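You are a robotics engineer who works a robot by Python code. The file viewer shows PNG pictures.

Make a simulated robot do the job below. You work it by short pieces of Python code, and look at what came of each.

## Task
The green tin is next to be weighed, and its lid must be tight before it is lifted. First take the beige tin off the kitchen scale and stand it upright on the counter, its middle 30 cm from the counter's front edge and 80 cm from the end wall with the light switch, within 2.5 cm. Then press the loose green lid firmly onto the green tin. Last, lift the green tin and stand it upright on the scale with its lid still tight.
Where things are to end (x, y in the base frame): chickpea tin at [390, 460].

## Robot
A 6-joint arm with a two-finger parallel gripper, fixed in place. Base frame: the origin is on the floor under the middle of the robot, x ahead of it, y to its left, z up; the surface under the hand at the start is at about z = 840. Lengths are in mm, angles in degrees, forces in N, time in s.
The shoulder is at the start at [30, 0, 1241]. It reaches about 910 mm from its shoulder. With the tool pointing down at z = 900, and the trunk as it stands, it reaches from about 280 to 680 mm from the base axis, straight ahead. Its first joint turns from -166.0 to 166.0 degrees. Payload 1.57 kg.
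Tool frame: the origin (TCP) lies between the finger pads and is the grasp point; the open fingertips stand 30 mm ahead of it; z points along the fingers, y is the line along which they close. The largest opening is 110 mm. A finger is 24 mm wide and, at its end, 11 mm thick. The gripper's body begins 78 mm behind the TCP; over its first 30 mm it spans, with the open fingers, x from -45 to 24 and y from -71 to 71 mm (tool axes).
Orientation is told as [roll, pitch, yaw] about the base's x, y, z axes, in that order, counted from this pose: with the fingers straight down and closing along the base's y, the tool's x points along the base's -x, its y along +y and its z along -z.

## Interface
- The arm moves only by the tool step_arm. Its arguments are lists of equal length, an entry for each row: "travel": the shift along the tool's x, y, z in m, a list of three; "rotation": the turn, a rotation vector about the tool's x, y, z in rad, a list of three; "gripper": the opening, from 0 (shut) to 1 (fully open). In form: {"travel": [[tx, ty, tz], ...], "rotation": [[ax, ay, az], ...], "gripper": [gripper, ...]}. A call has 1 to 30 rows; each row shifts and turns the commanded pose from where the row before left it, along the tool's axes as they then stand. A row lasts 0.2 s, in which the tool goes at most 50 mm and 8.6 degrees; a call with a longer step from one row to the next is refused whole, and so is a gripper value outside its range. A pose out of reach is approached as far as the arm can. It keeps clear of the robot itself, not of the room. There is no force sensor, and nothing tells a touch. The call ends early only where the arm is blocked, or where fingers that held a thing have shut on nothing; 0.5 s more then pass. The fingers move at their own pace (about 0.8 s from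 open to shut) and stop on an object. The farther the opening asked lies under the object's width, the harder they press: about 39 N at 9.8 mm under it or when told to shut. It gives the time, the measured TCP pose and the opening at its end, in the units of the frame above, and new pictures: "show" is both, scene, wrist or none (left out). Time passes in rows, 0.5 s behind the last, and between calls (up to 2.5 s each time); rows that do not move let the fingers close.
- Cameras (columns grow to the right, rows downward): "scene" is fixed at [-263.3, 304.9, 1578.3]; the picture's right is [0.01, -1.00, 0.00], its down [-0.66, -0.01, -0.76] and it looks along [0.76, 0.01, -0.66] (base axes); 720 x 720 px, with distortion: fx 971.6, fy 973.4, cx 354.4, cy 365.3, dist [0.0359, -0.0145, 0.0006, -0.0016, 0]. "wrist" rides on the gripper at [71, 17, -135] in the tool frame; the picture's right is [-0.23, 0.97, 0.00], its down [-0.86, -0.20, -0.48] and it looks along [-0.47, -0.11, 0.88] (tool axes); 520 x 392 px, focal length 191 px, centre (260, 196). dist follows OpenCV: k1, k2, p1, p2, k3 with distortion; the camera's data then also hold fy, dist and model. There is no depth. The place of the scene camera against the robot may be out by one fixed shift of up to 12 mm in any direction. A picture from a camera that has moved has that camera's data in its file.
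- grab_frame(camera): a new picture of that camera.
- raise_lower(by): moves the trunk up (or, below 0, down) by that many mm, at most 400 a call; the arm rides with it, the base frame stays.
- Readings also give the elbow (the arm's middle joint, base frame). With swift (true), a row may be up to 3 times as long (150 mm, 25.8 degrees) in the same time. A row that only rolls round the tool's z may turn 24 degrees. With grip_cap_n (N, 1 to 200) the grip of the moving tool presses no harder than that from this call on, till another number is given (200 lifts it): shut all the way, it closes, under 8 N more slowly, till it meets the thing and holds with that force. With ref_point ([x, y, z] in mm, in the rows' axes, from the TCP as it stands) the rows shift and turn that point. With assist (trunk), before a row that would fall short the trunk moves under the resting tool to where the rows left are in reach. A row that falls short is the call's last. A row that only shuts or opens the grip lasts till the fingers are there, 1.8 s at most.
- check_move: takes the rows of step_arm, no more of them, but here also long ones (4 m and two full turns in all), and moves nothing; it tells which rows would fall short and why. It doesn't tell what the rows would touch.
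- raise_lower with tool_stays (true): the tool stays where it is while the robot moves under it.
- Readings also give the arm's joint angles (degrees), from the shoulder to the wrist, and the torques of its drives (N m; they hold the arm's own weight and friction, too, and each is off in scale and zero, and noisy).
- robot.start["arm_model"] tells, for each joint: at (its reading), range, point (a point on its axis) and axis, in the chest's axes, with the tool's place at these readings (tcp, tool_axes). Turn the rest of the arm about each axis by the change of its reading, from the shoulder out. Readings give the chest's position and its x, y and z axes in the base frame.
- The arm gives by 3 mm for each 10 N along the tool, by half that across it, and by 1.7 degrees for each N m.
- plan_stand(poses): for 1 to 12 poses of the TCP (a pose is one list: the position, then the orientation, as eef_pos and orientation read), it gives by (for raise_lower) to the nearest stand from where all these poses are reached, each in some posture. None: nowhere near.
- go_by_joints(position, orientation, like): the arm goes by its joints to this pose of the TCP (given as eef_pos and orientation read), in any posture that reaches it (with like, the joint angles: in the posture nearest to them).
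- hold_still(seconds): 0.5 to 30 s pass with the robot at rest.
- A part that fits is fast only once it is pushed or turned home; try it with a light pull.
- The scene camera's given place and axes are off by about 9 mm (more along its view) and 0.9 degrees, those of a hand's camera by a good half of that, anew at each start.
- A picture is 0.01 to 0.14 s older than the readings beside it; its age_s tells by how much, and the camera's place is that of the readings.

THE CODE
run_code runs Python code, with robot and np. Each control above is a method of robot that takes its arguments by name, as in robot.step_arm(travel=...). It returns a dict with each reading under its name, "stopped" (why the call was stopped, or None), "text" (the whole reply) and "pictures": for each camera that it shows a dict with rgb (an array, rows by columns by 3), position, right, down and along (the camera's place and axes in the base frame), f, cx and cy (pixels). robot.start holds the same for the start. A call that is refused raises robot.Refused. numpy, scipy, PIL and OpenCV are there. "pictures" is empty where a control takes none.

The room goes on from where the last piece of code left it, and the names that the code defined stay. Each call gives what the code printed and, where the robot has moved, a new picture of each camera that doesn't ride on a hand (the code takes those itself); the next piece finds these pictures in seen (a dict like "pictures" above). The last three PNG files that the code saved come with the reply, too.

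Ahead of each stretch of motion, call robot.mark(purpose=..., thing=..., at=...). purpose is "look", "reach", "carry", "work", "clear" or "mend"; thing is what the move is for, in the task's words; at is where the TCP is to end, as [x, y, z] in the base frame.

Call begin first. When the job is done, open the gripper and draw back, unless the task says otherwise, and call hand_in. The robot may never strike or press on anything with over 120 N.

Request:
begin()

```text
The code runs in /workdir/runs/start0.
time: 0.0
eef_pos: [470.3, 228.7, 1204.5]
orientation: [-0.1, 0.0, -0.1]
finger_gap: 109.7
joint angles: [-27.4, 27.0, 0.0, 84.5, -23.2, 81.1, 4.3]
joint torques: [1.23, -16.01, 0.21, -6.84, -0.06, -0.06, 0.15]
elbow: [197.3, 87.9, 1529.6]
trunk travel left (down, up): [-234.0, 356.0]
chest position: [-0.5, -0.7, 1240.5]
chest axes: [[1.0, 0.0004, 0.0], [-0.0004, 1.0, 0.0], [0.0, 0.0, 1.0]]
at 0 s; pictures: scene
```

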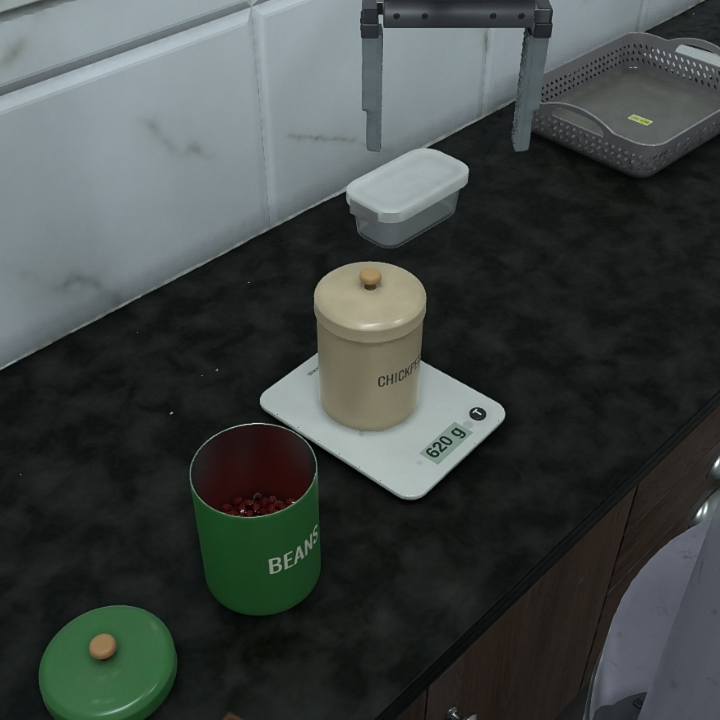

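```python
from PIL import Image
import cv2
s=robot.start
print({k:v for k,v in s.items() if k not in('pictures',)})
for k,p in s['pictures'].items():
    print(k,{a:b for a,b in p.items() if a!='rgb'})
w=robot.grab_frame(camera='wrist')
print(w.keys())
p=w['pictures']['wrist']
print({a:b for a,b in p.items() if a!='rgb'})
W0=p
S0=s['pictures']['scene']
Image.fromarray(p['rgb']).resize((1040,784),Image.LANCZOS).save('w0.png')
Image.fromarray(S0['rgb']).resize((1440,1440),Image.LANCZOS).save('s0.png')
```

```text
{'stopped': None, 'text': 'time: 0.0\neef_pos: [470.3, 228.7, 1204.5]\norientation: [-0.1, 0.0, -0.1]\nfinger_gap: 109.7\njoint angles: [-27.4, 27.0, 0.0, 84.5, -23.2, 81.1, 4.3]\njoint torques: [1.23, -16.01, 0.21, -6.84, -0.06, -0.06, 0.15]\nelbow: [197.3, 87.9, 1529.6]\ntrunk travel left (down, up): [-234.0, 356.0]\nchest position: [-0.5, -0.7, 1240.5]\nchest axes: [[1.0, 0.0004, 0.0], [-0.0004, 1.0, 0.0], [0.0, 0.0, 1.0]]', 'time': 0.0, 'eef_pos': [470.3, 228.7, 1204.5], 'orientation': [-0.1, 0.0, -0.1], 'finger_gap': 109.7, 'joint angles': [-27.4, 27.0, 0.0, 84.5, -23.2, 81.1, 4.3], 'joint torques': [1.23, -16.01, 0.21, -6.84, -0.06, -0.06, 0.15], 'elbow': [197.3, 87.9, 1529.6], 'trunk travel left (down, up)': [-234.0, 356.0], 'chest position': [-0.5, -0.7, 1240.5], 'chest axes': [[1.0, 0.0004, 0.0], [-0.0004, 1.0, 0.0], [0.0, 0.0, 1.0]], 'arm_model': {'at': [-27.43, 26.97, 0.0, 84.54, -23.16, 81.06, 4.25], 'range': [[-164.0, 164.0], [-84.0, 118.0], [0.0, 0.0], [2.0, 147.0], [-164.0, 164.0], [-164.0, 164.0], [-172.0, 172.0]], 'point': [[30.0, 0.0, -161.9], [30.0, 0.0, 0.0], [71.4, 21.5, 91.8], [197.0, 86.7, 289.3], [292.6, 136.3, 286.1], [470.5, 228.6, 207.1], [470.5, 228.6, 137.1]], 'axis': [[0.0, 0.0, -1.0], [-0.4607, 0.8876, 0.0], [0.0, 0.0, 0.0], [-0.4607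, 0.8876, 0.0], [0.8258, 0.4286, -0.3666], [-0.0646, 0.8635, -0.5002], [0.0, -0.0001, -1.0]], 'slides': [False, False, False, False, False, False, False], 'tcp': [470.5, 228.6, -35.9], 'tool_axes': [[-1.0, -0.0004, 0.0], [-0.0004, 1.0, -0.0001], [0.0, -0.0001, -1.0]]}}
scene {'position': array([-263.3,  304.9, 1578.3]), 'right': array([ 0.0077, -1.    ,  0.    ]), 'down': array([-0.6551, -0.005 , -0.7555]), 'along': array([ 0.7555,  0.0058, -0.6551]), 'f': 971.6, 'cx': 354.4, 'cy': 365.3, 'fy': 973.4, 'dist': array([ 0.0359, -0.0145,  0.0006, -0.0016,  0.    ]), 'model': 'radial', 'age_s': 0.042}
wrist {'position': array([ 399.6,  244.6, 1341.2]), 'right': array([2.258e-01, 9.741e-01, 2.000e-04]), 'down': array([ 0.8556, -0.1985,  0.4781]), 'along': array([ 0.4658, -0.1077, -0.8783]), 'f': 190.7, 'cx': 260.0, 'cy': 196.0, 'age_s': 0.029}
dict_keys(['stopped', 'text', 'taken', 'pictures'])
{'position': array([ 399.6,  244.6, 1341.2]), 'right': array([2.258e-01, 9.741e-01, 2.000e-04]), 'down': array([ 0.8556, -0.1985,  0.4781]), 'along': array([ 0.4658, -0.1077, -0.8783]), 'f': 190.7, 'cx': 260.0, 'cy': 196.0, 'age_s': 0.029}
at 0 s; pictures: w0.png, s0.png
```

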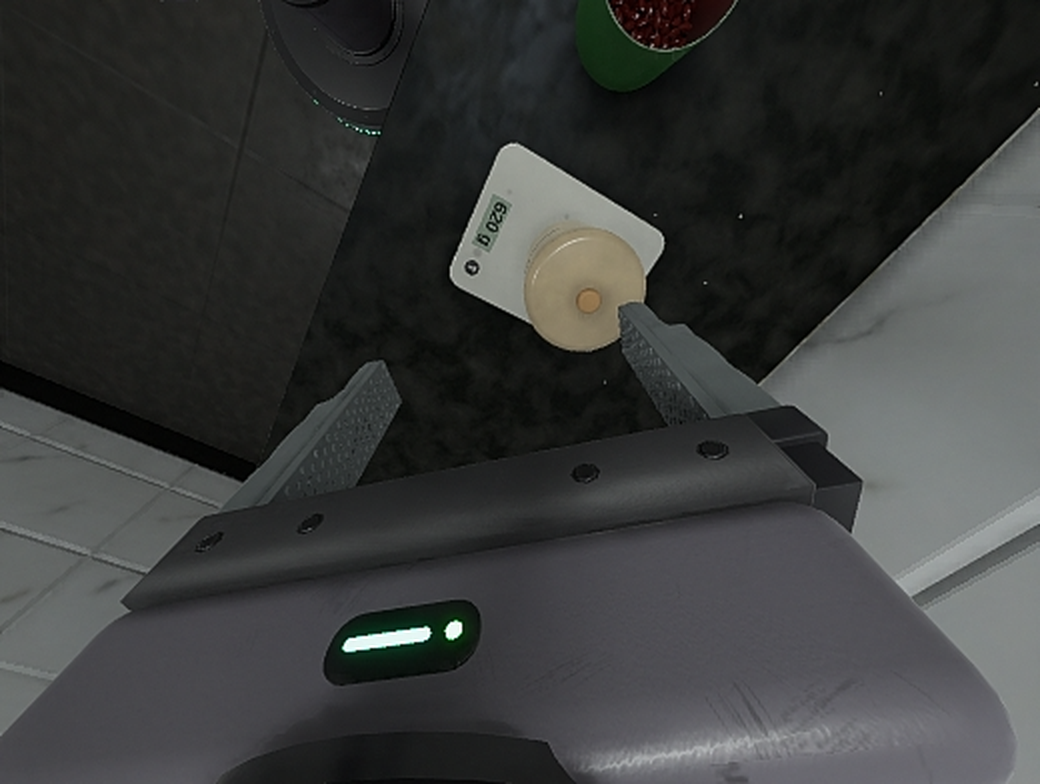

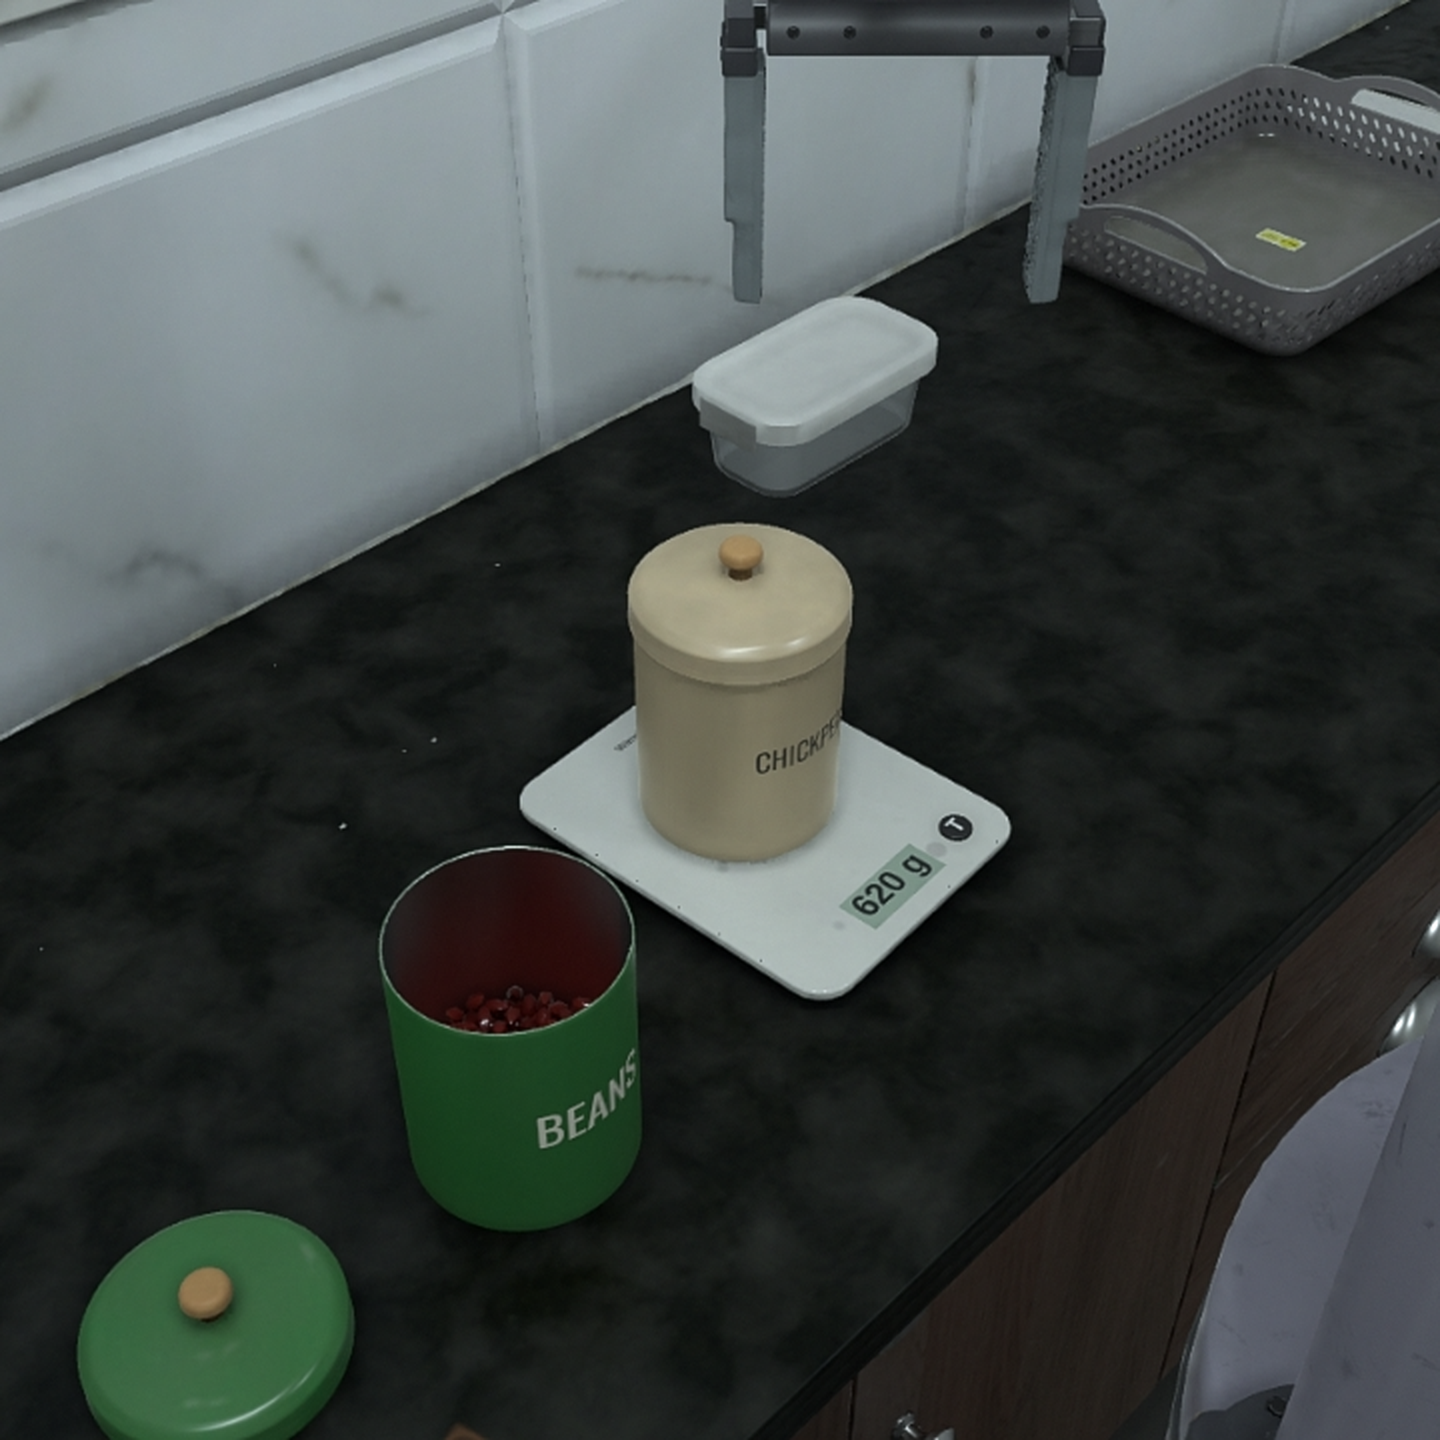

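```python
from scipy.spatial.transform import Rotation as Rot
from scipy.optimize import least_squares
def ray(c,u,v):
    fx=c['f'];fy=c.get('fy',fx)
    if c.get('dist') is not None:
        K=np.array([[fx,0,c['cx']],[0,fy,c['cy']],[0,0,1.]])
        x,y=cv2.undistortPoints(np.array([[[u,v]]],float),K,np.array(c['dist']))[0,0]
    else: x,y=(u-c['cx'])/fx,(v-c['cy'])/fy
    d=x*np.array(c['right'])+y*np.array(c['down'])+np.array(c['along'])
    return np.array(c['position'],float),d/np.linalg.norm(d)
def onz(c,u,v,z):
    o,d=ray(c,u,v);return o+d*(z-o[2])/d[2]
def proj(c,P):
    P=np.atleast_2d(np.array(P,float))-np.array(c['position'])
    z=P@np.array(c['along']);x=P@np.array(c['right'])/z;y=P@np.array(c['down'])/z
    fx=c['f'];fy=c.get('fy',fx)
    if c.get('dist') is not None:
        k1,k2,p1,p2,k3=c['dist'];r2=x*x+y*y;g=1+k1*r2+k2*r2**2+k3*r2**3
        x,y=x*g+2*p1*x*y+p2*(r2+2*x*x),y*g+p1*(r2+2*y*y)+2*p2*x*y
    return np.stack([fx*x+c['cx'],fy*y+c['cy']],1)
def tri(*obs):
    A=np.zeros((3,3));b=np.zeros(3);R=[ray(*o) for o in obs]
    for o,d in R:
        M=np.eye(3)-np.outer(d,d);A+=M;b+=M@o
    P=np.linalg.solve(A,b)
    return P,[np.linalg.norm(np.cross(P-o,d)) for o,d in R]
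def crop(c,x0,y0,x1,y1,k,name,pts=None,grid=20,gain=1):
    im=c['rgb'][y0:y1,x0:x1]
    if gain!=1: im=(255*(im/255.)**(1/gain)).astype(np.uint8)
    im=cv2.resize(im,None,fx=k,fy=k,interpolation=cv2.INTER_CUBIC)
    if grid:
        for x in range((x0//grid+1)*grid,x1,grid):
            X=int((x-x0+.5)*k);cv2.line(im,(X,0),(X,8),(255,255,0),1);cv2.putText(im,str(x),(X-12,20),0,.4,(255,255,0),1)
        for y in range((y0//grid+1)*grid,y1,grid):
            Y=int((y-y0+.5)*k);cv2.line(im,(0,Y),(8,Y),(255,255,0),1);cv2.putText(im,str(y),(10,Y+4),0,.4,(255,255,0),1)
    if pts is not None:
        for u,v in pts:
            if np.isfinite(u) and abs(u)<5000 and abs(v)<5000: cv2.circle(im,(int(round((u-x0+.5)*k-.5)),int(round((v-y0+.5)*k-.5))),1,(255,0,255),-1)
    Image.fromarray(im).save(name)
print(tri((S0,370,275.5),(W0,294.3,150)))
print('T',tri((S0,477.2,413.5),(W0,235.7,133.3)))
print('corner',tri((S0,412,497),(W0,256,72)))
print('speck',tri((S0,171,412.5),(W0,440,46.3)))
print('speck',tri((S0,216.7,369.7),(W0,370,107.8)))
tips=[[470.3+dx,228.7+dy,1174.5] for dx in(-12,12) for dy in (-55,-66,55,66)]
print(proj(S0,tips))
crop(S0,340,0,580,180,5,'a.png',proj(S0,tips))
crop(S0,240,240,520,520,4,'b.png')
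crop(W0,200,0,400,200,5,'c.png',proj(W0,tips))
```

```text
(array([ 493.85726312,  288.14113114, 1033.30440423]), [np.float64(7.793717818360853), np.float64(7.793717818360874)])
T (array([469.09259687, 176.51665181, 878.71789647]), [np.float64(6.226313022369132), np.float64(6.226313022369111)])
corner (array([362.06449595, 249.55295801, 868.391316  ]), [np.float64(4.592332487590973), np.float64(4.592332487590931)])
speck (array([392.5922813 , 497.64337862, 973.79225875]), [np.float64(25.840708787049074), np.float64(25.840708787049067)])
speck (array([474.5336149 , 448.9668011 , 931.26033061]), [np.float64(0.7053215863808303), np.float64(0.7053215863809287)])
[[518.82309124 164.05704087]
 [532.08482821 164.08665272]
 [386.48129569 163.63784595]
 [373.26398466 163.58321264]
 [515.45192251 149.90218158]
 [528.42379231 149.92923567]
 [385.99085623 149.5052634 ]
 [373.06054707 149.45253884]]
at 0 s; pictures: a.png, b.png, c.png
```

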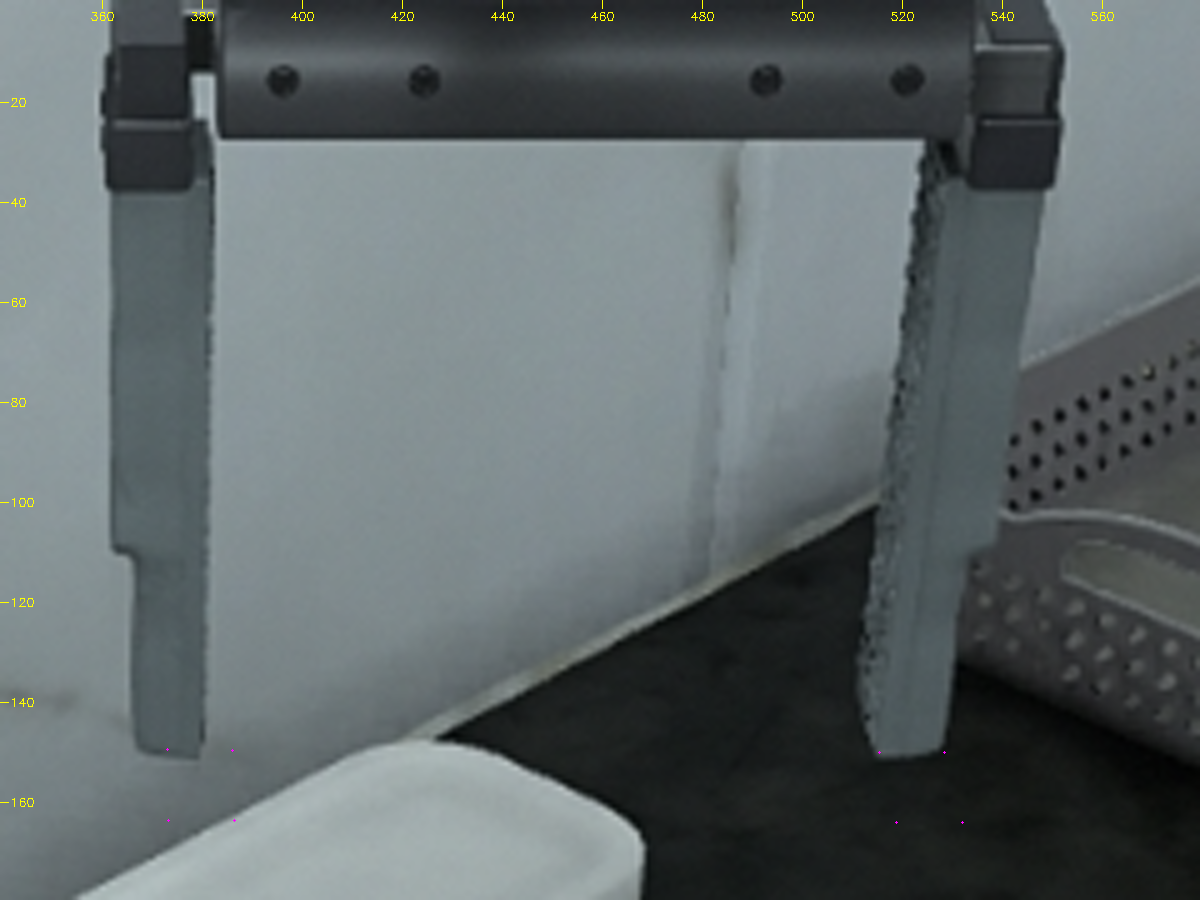

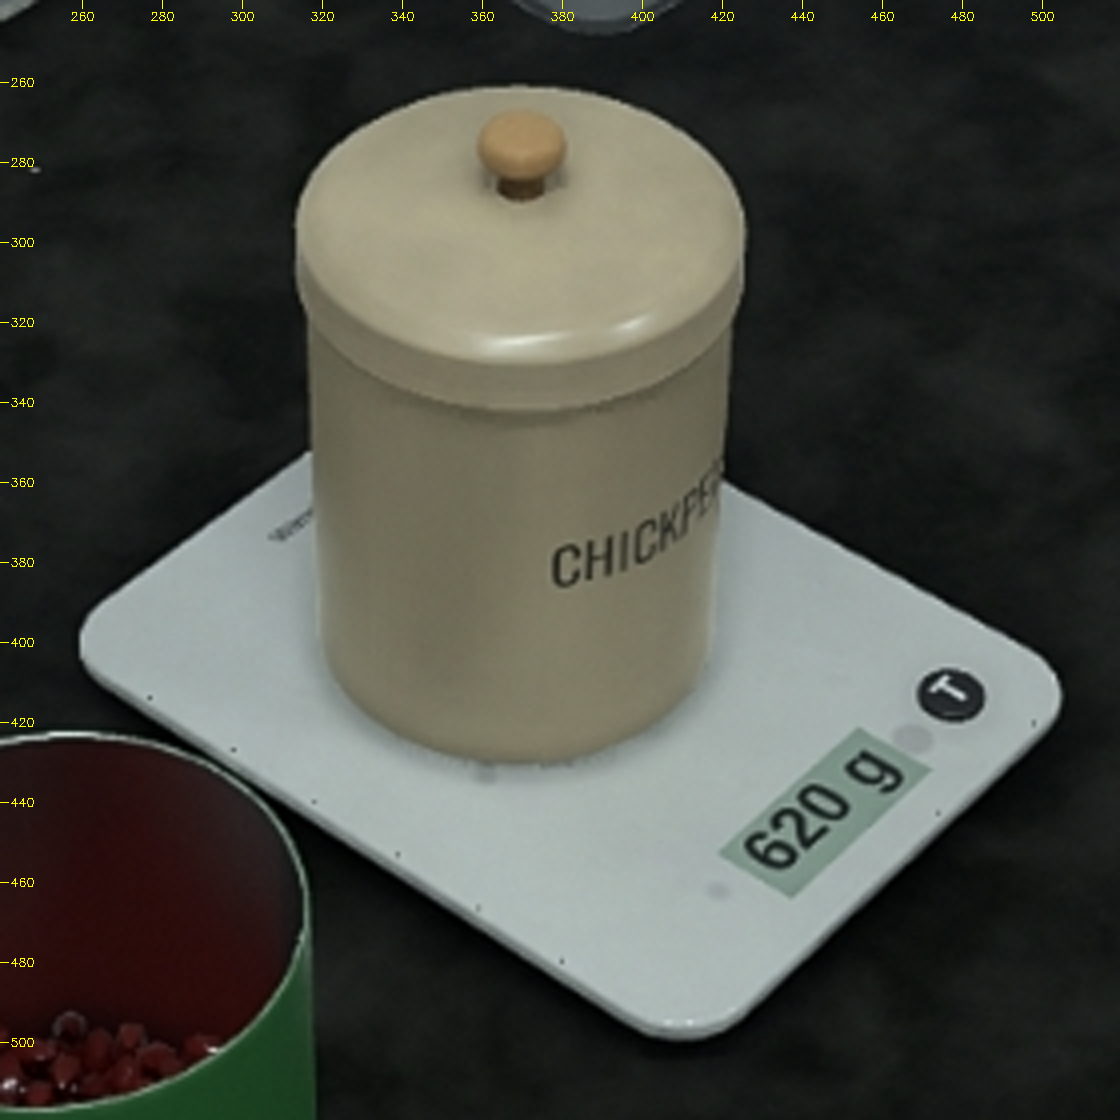

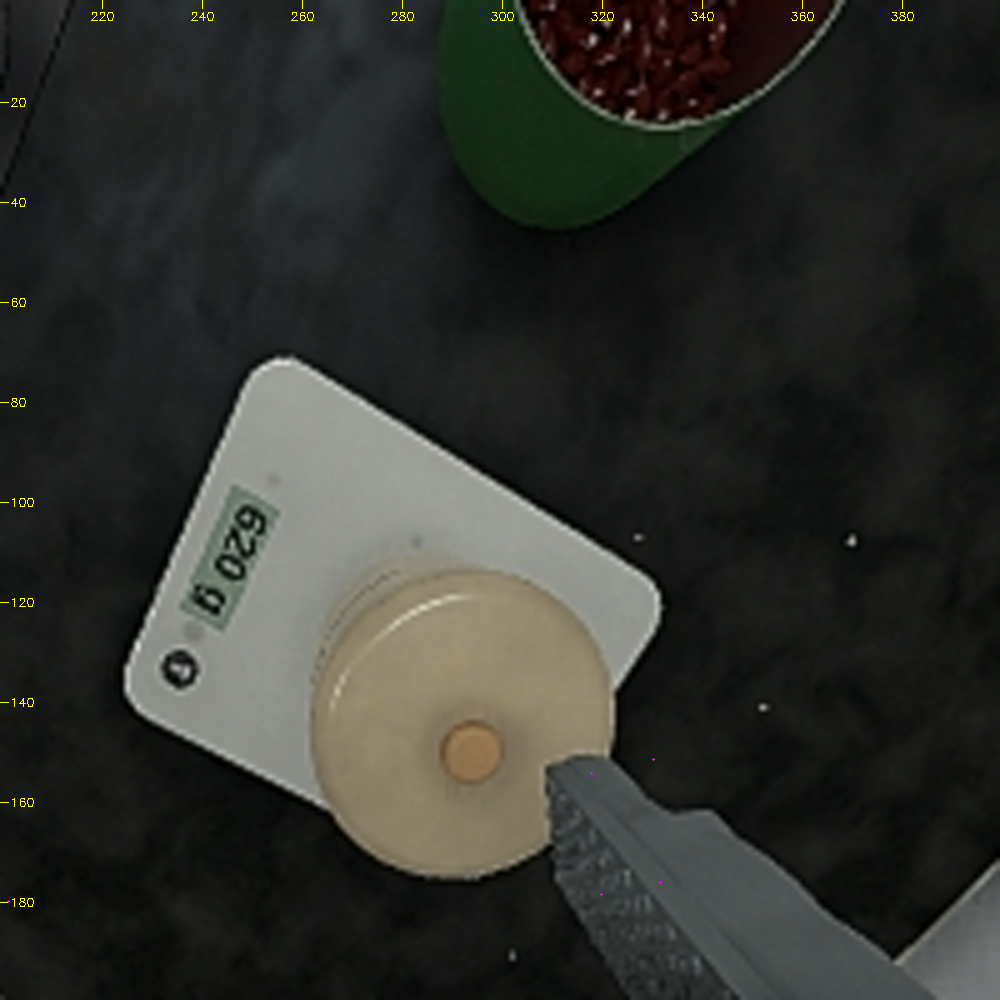

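```python
crop(W0,100,160,240,300,8,'a.png',proj(W0,tips),grid=10,gain=1.4)
crop(W0,290,130,440,270,8,'b.png',proj(W0,tips),grid=10,gain=1.4)
crop(S0,0,400,340,720,4,'c.png',gain=1.4)
```

```text
at 0 s; pictures: a.png, b.png, c.png
```

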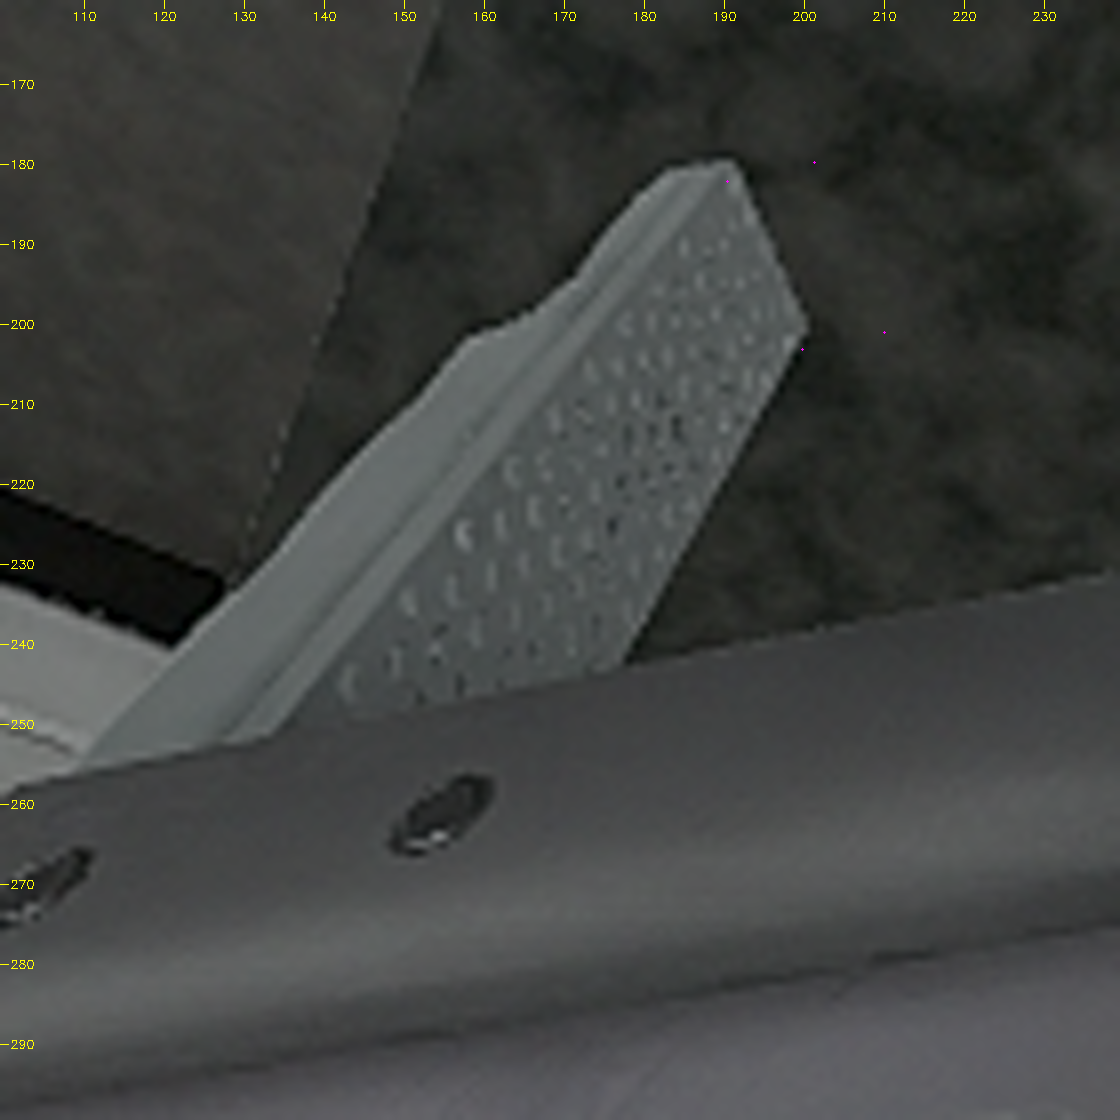

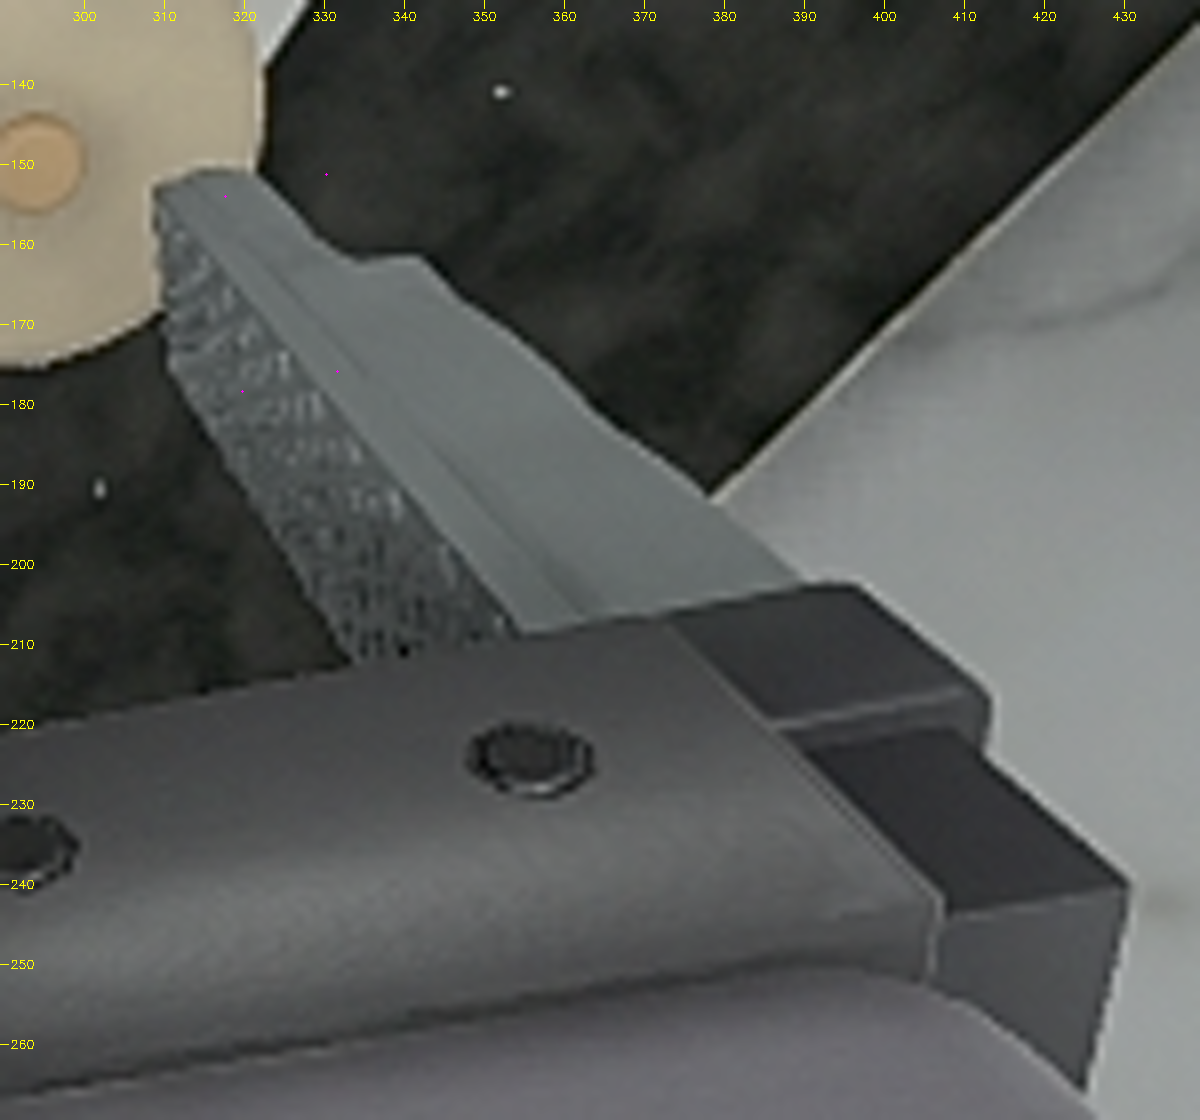

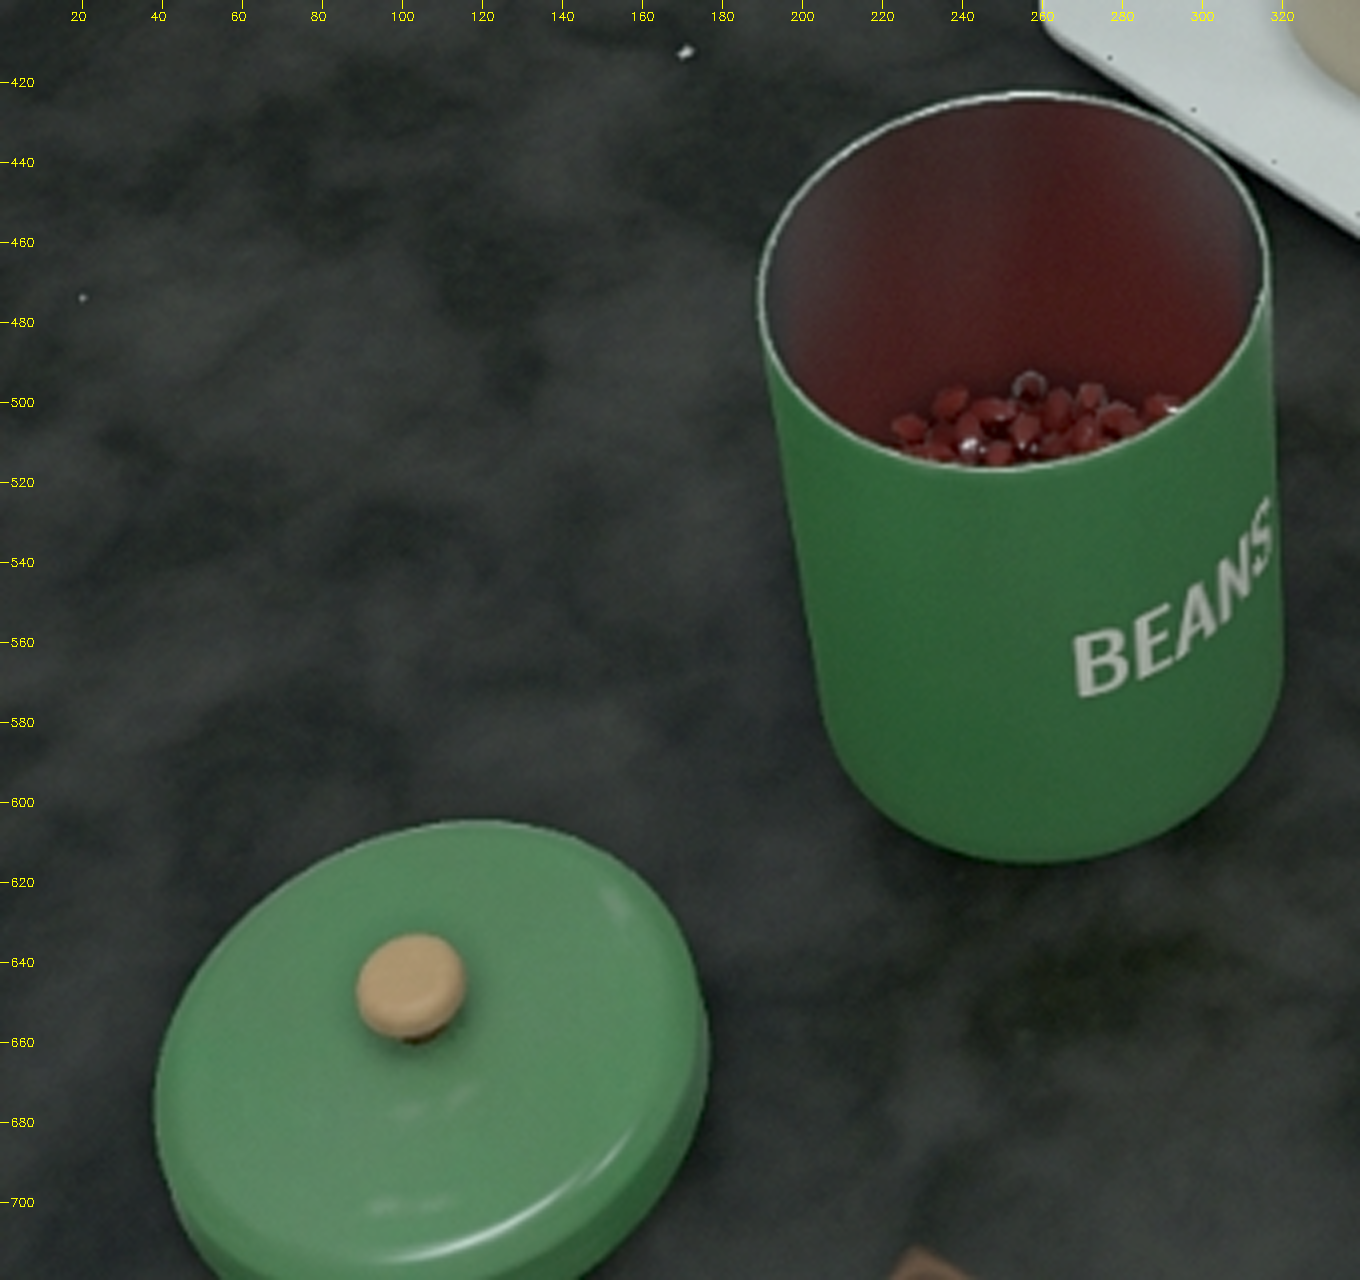

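```python
for uv in [(171,412.5),(216.7,369.7),(202,375),(248.5,282),(137,332),(20,474)]:
    P=onz(S0,*uv,840);print(uv,P.round(0),proj(W0,P).round(1))
crop(S0,400,390,520,510,9,'a.png',grid=10)
crop(W0,215,65,305,155,12,'b.png',grid=10)
crop(S0,0,0,720,720,2,'c.png',grid=50,gain=1.8)
```

```text
(171, 412.5) [508. 512. 840.] [[377.5 113.4]]
(216.7, 369.7) [579. 470. 840.] [[359.3 146.1]]
(202, 375) [570. 486. 840.] [[365.6 141.2]]
(248.5, 282) [750. 449. 840.] [[351.2 202.5]]
(137, 332) [647. 574. 840.] [[398.  161.9]]
(20, 474) [416. 652. 840.] [[449.   51.5]]
at 0 s; pictures: a.png, b.png, c.png
```

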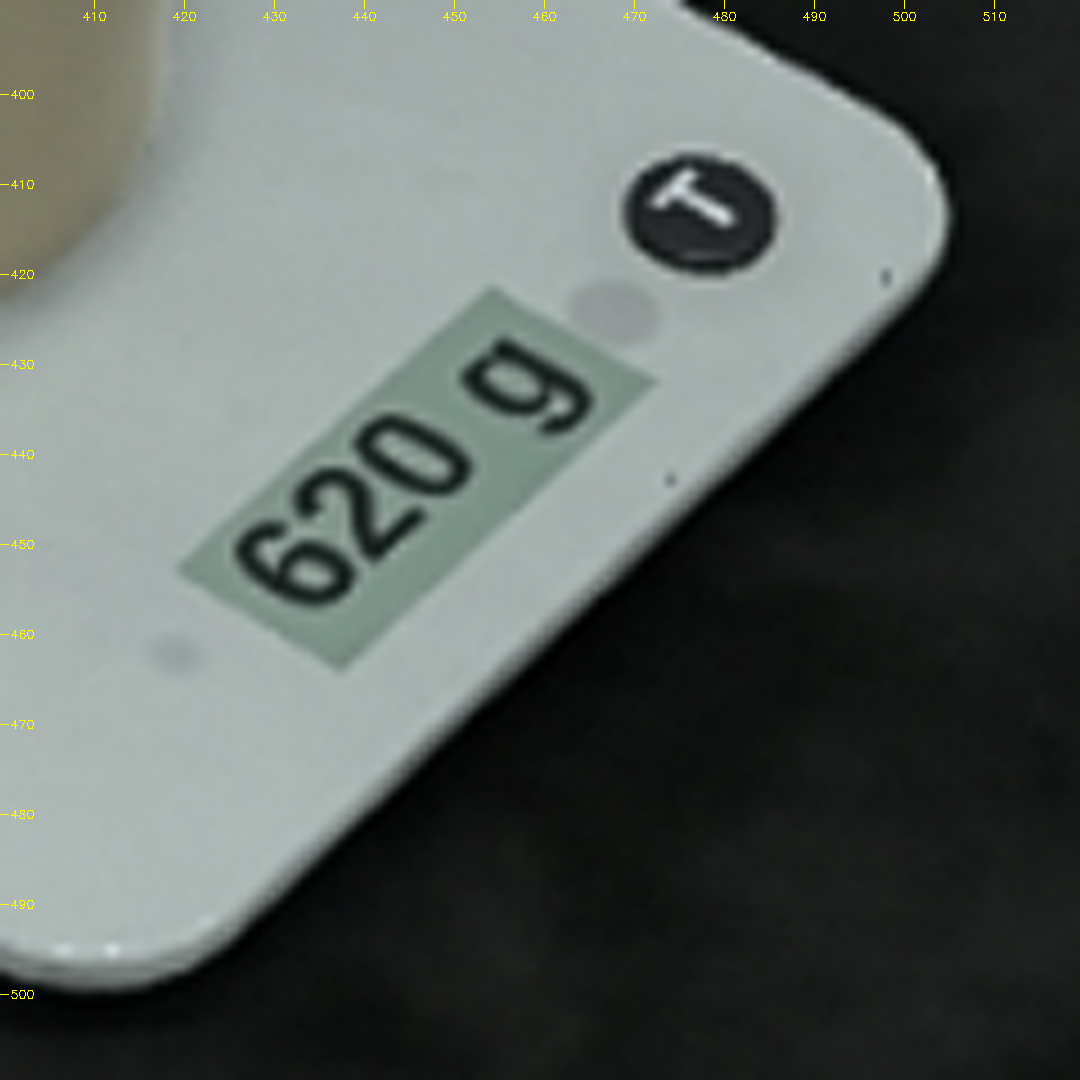

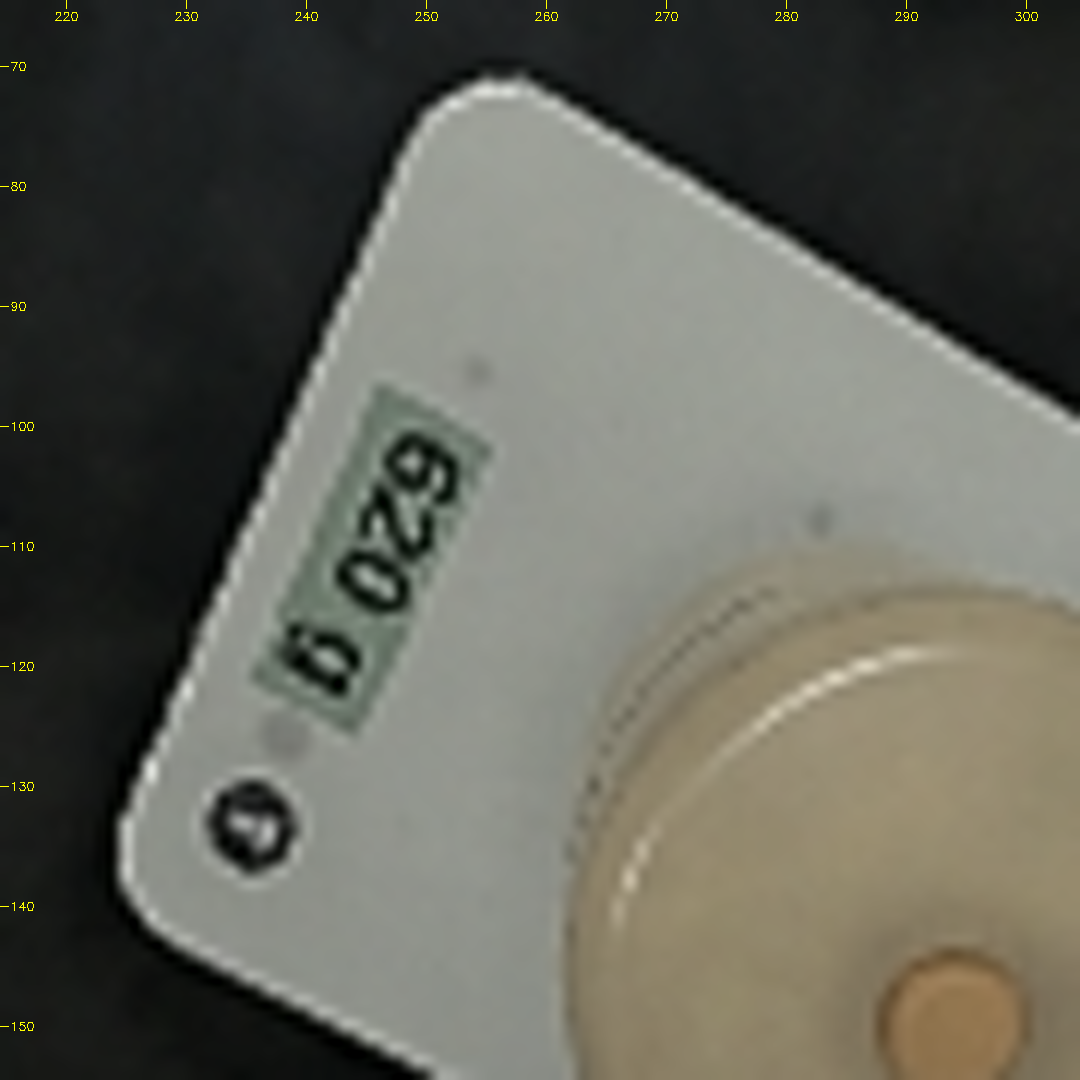

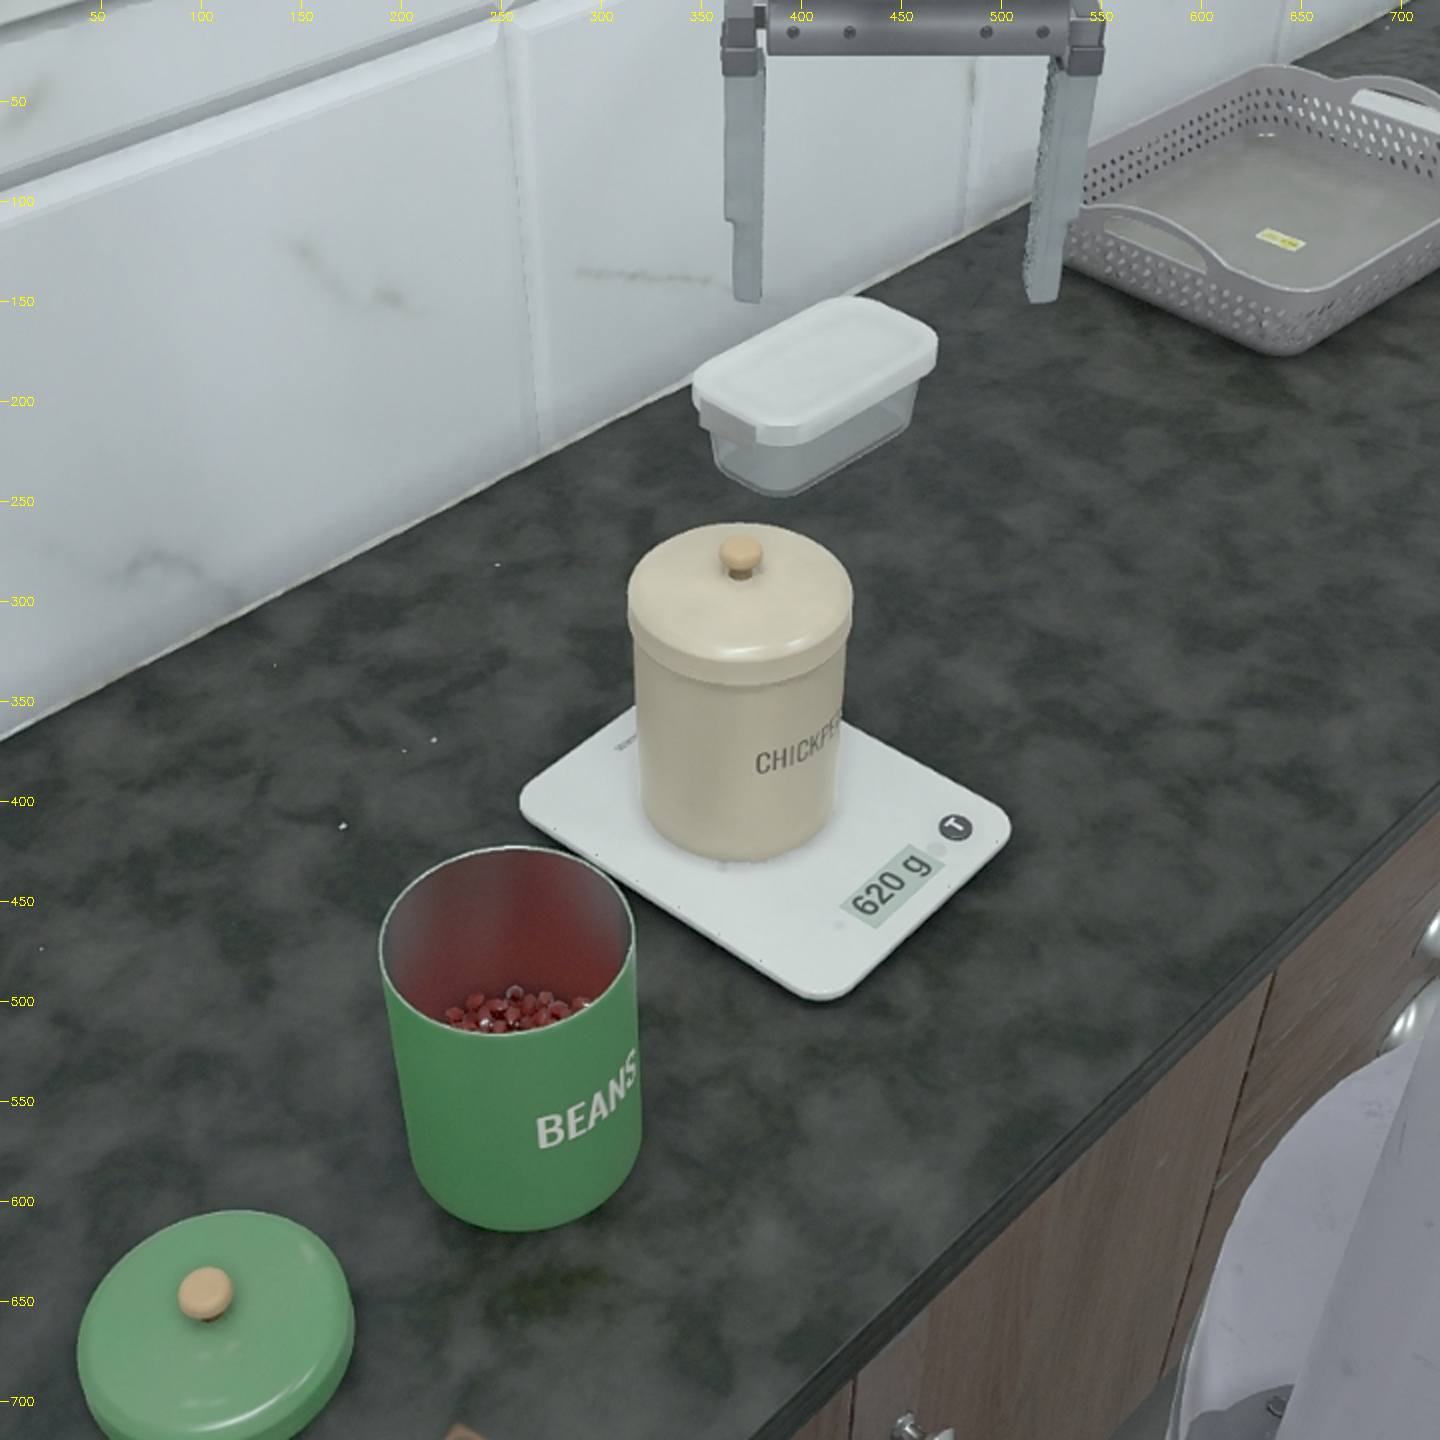

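```python
R0=np.array([[-1,0,0],[0,1,0],[0,0,-1.]])
def RofO(o): return Rot.from_euler('xyz',o,degrees=True).as_matrix()@R0
def OofR(R): return Rot.from_matrix(R@R0.T).as_euler('xyz',degrees=True)
def corr(c,d):
    M=np.stack([c['right'],c['down'],c['along']],1).astype(float)
    U,_,Vt=np.linalg.svd(M);M=U@Vt
    M2=M@Rot.from_rotvec(np.radians(d[3:6])).as_matrix()
    n=dict(c);n['position']=np.array(c['position'])+M@d[:3];n['right'],n['down'],n['along']=M2.T
    return n
CAM={'S0':S0,'W0':W0}
POSE={'S0':(np.array(s['eef_pos']),RofO(s['orientation'])),'W0':(np.array(s['eef_pos']),RofO(s['orientation']))}
# world points: name:(group,[(cam,u,v)])
PTS={
'sp1':('ctr',[('S0',170.8,412.4),('W0',370,107.6)]),
'sp2':('ctr',[('S0',216.5,369.6),('W0',352.2,141)]),
'sp3':('ctr',[('S0',20.2,473.9),('W0',440,46.3)]),
'T':('scl',[('S0',477.3,413.4),('W0',235.5,133.3)]),
'd1':('scl',[('S0',454.2,421.2),('W0',243.9,125.9)]),
'd2':('scl',[('S0',472.7,431.9),('W0',235.2,121.3)]),
'd3':('scl',[('S0',437.2,464.2),('W0',246.3,96.2)]),
'd4':('scl',[('S0',418.8,452.9),('W0',255.6,101.5)]),
'm1':('scl',[('S0',419,462.2),('W0',254.2,95.4)]),
'm2':('scl',[('S0',361,433),('W0',282.9,107.8)]),
'knobB':(None,[('S0',370,275.6),('W0',293.9,149.9)]),
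}
g=109.7/2
TOOLP=[('W0',[12,-g,30],191.3,179.5,1.),('W0',[-12,-g,30],200.5,200.5,1.),('W0',[12,g,30],308.5,152.7,1.),('W0',[-12,g,30],310.5,176,1.),
('S0',[12,g,30],379.8,151.2,1.),('S0',[12,-g,30],514,151.2,1.),('S0',[-12,-g,30],510.7,137,1.5)]
SCR=[('S0',0,396.3,15.6),('S0',1,424.5,15.6),('S0',2,492.8,15.4),('S0',3,521,15.4),('W0',0,355.8,224.5),('W0',1,292.3,236),('W0',2,154.7,261.3),('W0',3,104,270.5)]
def BA(verbose=True):
    names=list(PTS)
    x0=[0]*12+[840,860,22,-86,47,26]
    for n in names:
        gr,ob=PTS[n];P=tri(*[(CAM[c],u,v) for c,u,v in ob])[0];x0+=list(P)
    def res(x):
        C={k:corr(c,x[:6] if k[0]=='S' else x[6:12]) for k,c in CAM.items()}
        r=list(x[:3]/[7,7,10])+list(x[3:6]/.6)+list(x[6:9]/4)+list(x[9:12]/.4)+[(x[12]-840)/5]
        for i,n in enumerate(names):
            gr,ob=PTS[n];P=x[18+3*i:21+3*i]
            if gr=='ctr': r.append((P[2]-x[12]-1)/.7)
            if gr=='scl': r.append((P[2]-x[13])/.3)
            for c,u,v in ob: r+=list((proj(C[c],P)[0]-[u,v])/.5)
        for c,p,u,v,sg in TOOLP:
            t,R=POSE[c];r+=list((proj(C[c],t+R@p)[0]-[u,v])/sg)
        for c,i,u,v in SCR:
            t,R=POSE[c];p=[x[14],[x[16],x[17],-x[17],-x[16]][i],x[15]];r+=list((proj(C[c],t+R@p)[0]-[u,v])/(.7 if c[0]=='S' else 1.))
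        return np.array(r)
    o=least_squares(res,x0,loss='soft_l1',f_scale=2)
    sd=np.sqrt(np.diag(np.linalg.inv(o.jac.T@o.jac)))
    x=o.x
    if verbose:
        print('cost',o.cost,len(o.fun));print(x[:18].round(2));print(sd[:18].round(2))
        for i,n in enumerate(names): print(n,x[18+3*i:21+3*i].round(1),sd[18+3*i:21+3*i].round(1))
        print(o.fun.round(1))
    return x
np.set_printoptions(suppress=True,linewidth=150)
X=BA()
```

```text
cost 5.634518490465829 97
[ -0.27   2.36  10.35  -0.39   0.37   0.21   8.86   0.86   1.65  -0.01  -0.01   0.22 839.49 858.68  23.96 -86.61  45.44  24.92]
[3.64 4.13 4.68 0.28 0.24 0.19 0.51 1.05 1.12 0.32 0.18 0.19 3.13 2.67 1.04 0.87 0.43 0.29]
sp1 [495.4 501.7 840.6] [2.6 2.1 3.2]
sp2 [565.3 460.2 840.4] [2.9 2.  3.2]
sp3 [407.4 639.6 840.5] [2.5 2.9 3.1]
T [475.7 175.5 858.7] [2.2 1.2 2.7]
d1 [464.  200.5 858.7] [2.2 1.1 2.7]
d2 [448.7 182.8 858.7] [2.1 1.1 2.7]
d3 [403.7 222.1 858.7] [2.  1.1 2.7]
d4 [419.  239.7 858.7] [2.  1.1 2.7]
m1 [406.4 240.  858.7] [2.  1.1 2.7]
m2 [446.6 297.7 858.7] [2.1 1.2 2.7]
knobB [ 500.3  289.7 1018.5] [1.7 0.9 1.9]
[-0.   0.3  1.  -0.6  0.6  0.3  2.2  0.2  0.4 -0.  -0.   0.6 -0.1  0.2 -0.   0.2  0.   0.3 -0.2  0.1 -0.2  0.  -0.4 -0.  -0.1 -0.2 -0.3 -0.2  0.1
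 -0.   0.2  0.1  0.3  0.1  0.2  0.2  0.5  0.2 -0.   0.  -0.1 -0.  -0.2 -0.1 -0.  -0.2 -0.1 -0.3 -0.  -0.1 -0.1 -0.2 -0.1 -0.1  0.1 -0.2  0.2 -0.3
  0.1 -0.1  0.3 -0.   0.4 -0.  -0.  -0.1  0.   0.  -0.6  0.3 -0.1 -0.7 -0.1  0.2  1.2  0.6  0.   0.2  0.1  0.   0.   0.  -0.1 -0.1 -0.1 -0.2  0.2
 -0.3  0.1  0.2  0.2  0.1  0.2 -0.  -0.2 -0.1 -0.2]
at 0 s; pictures: none, as the robot has not moved
```

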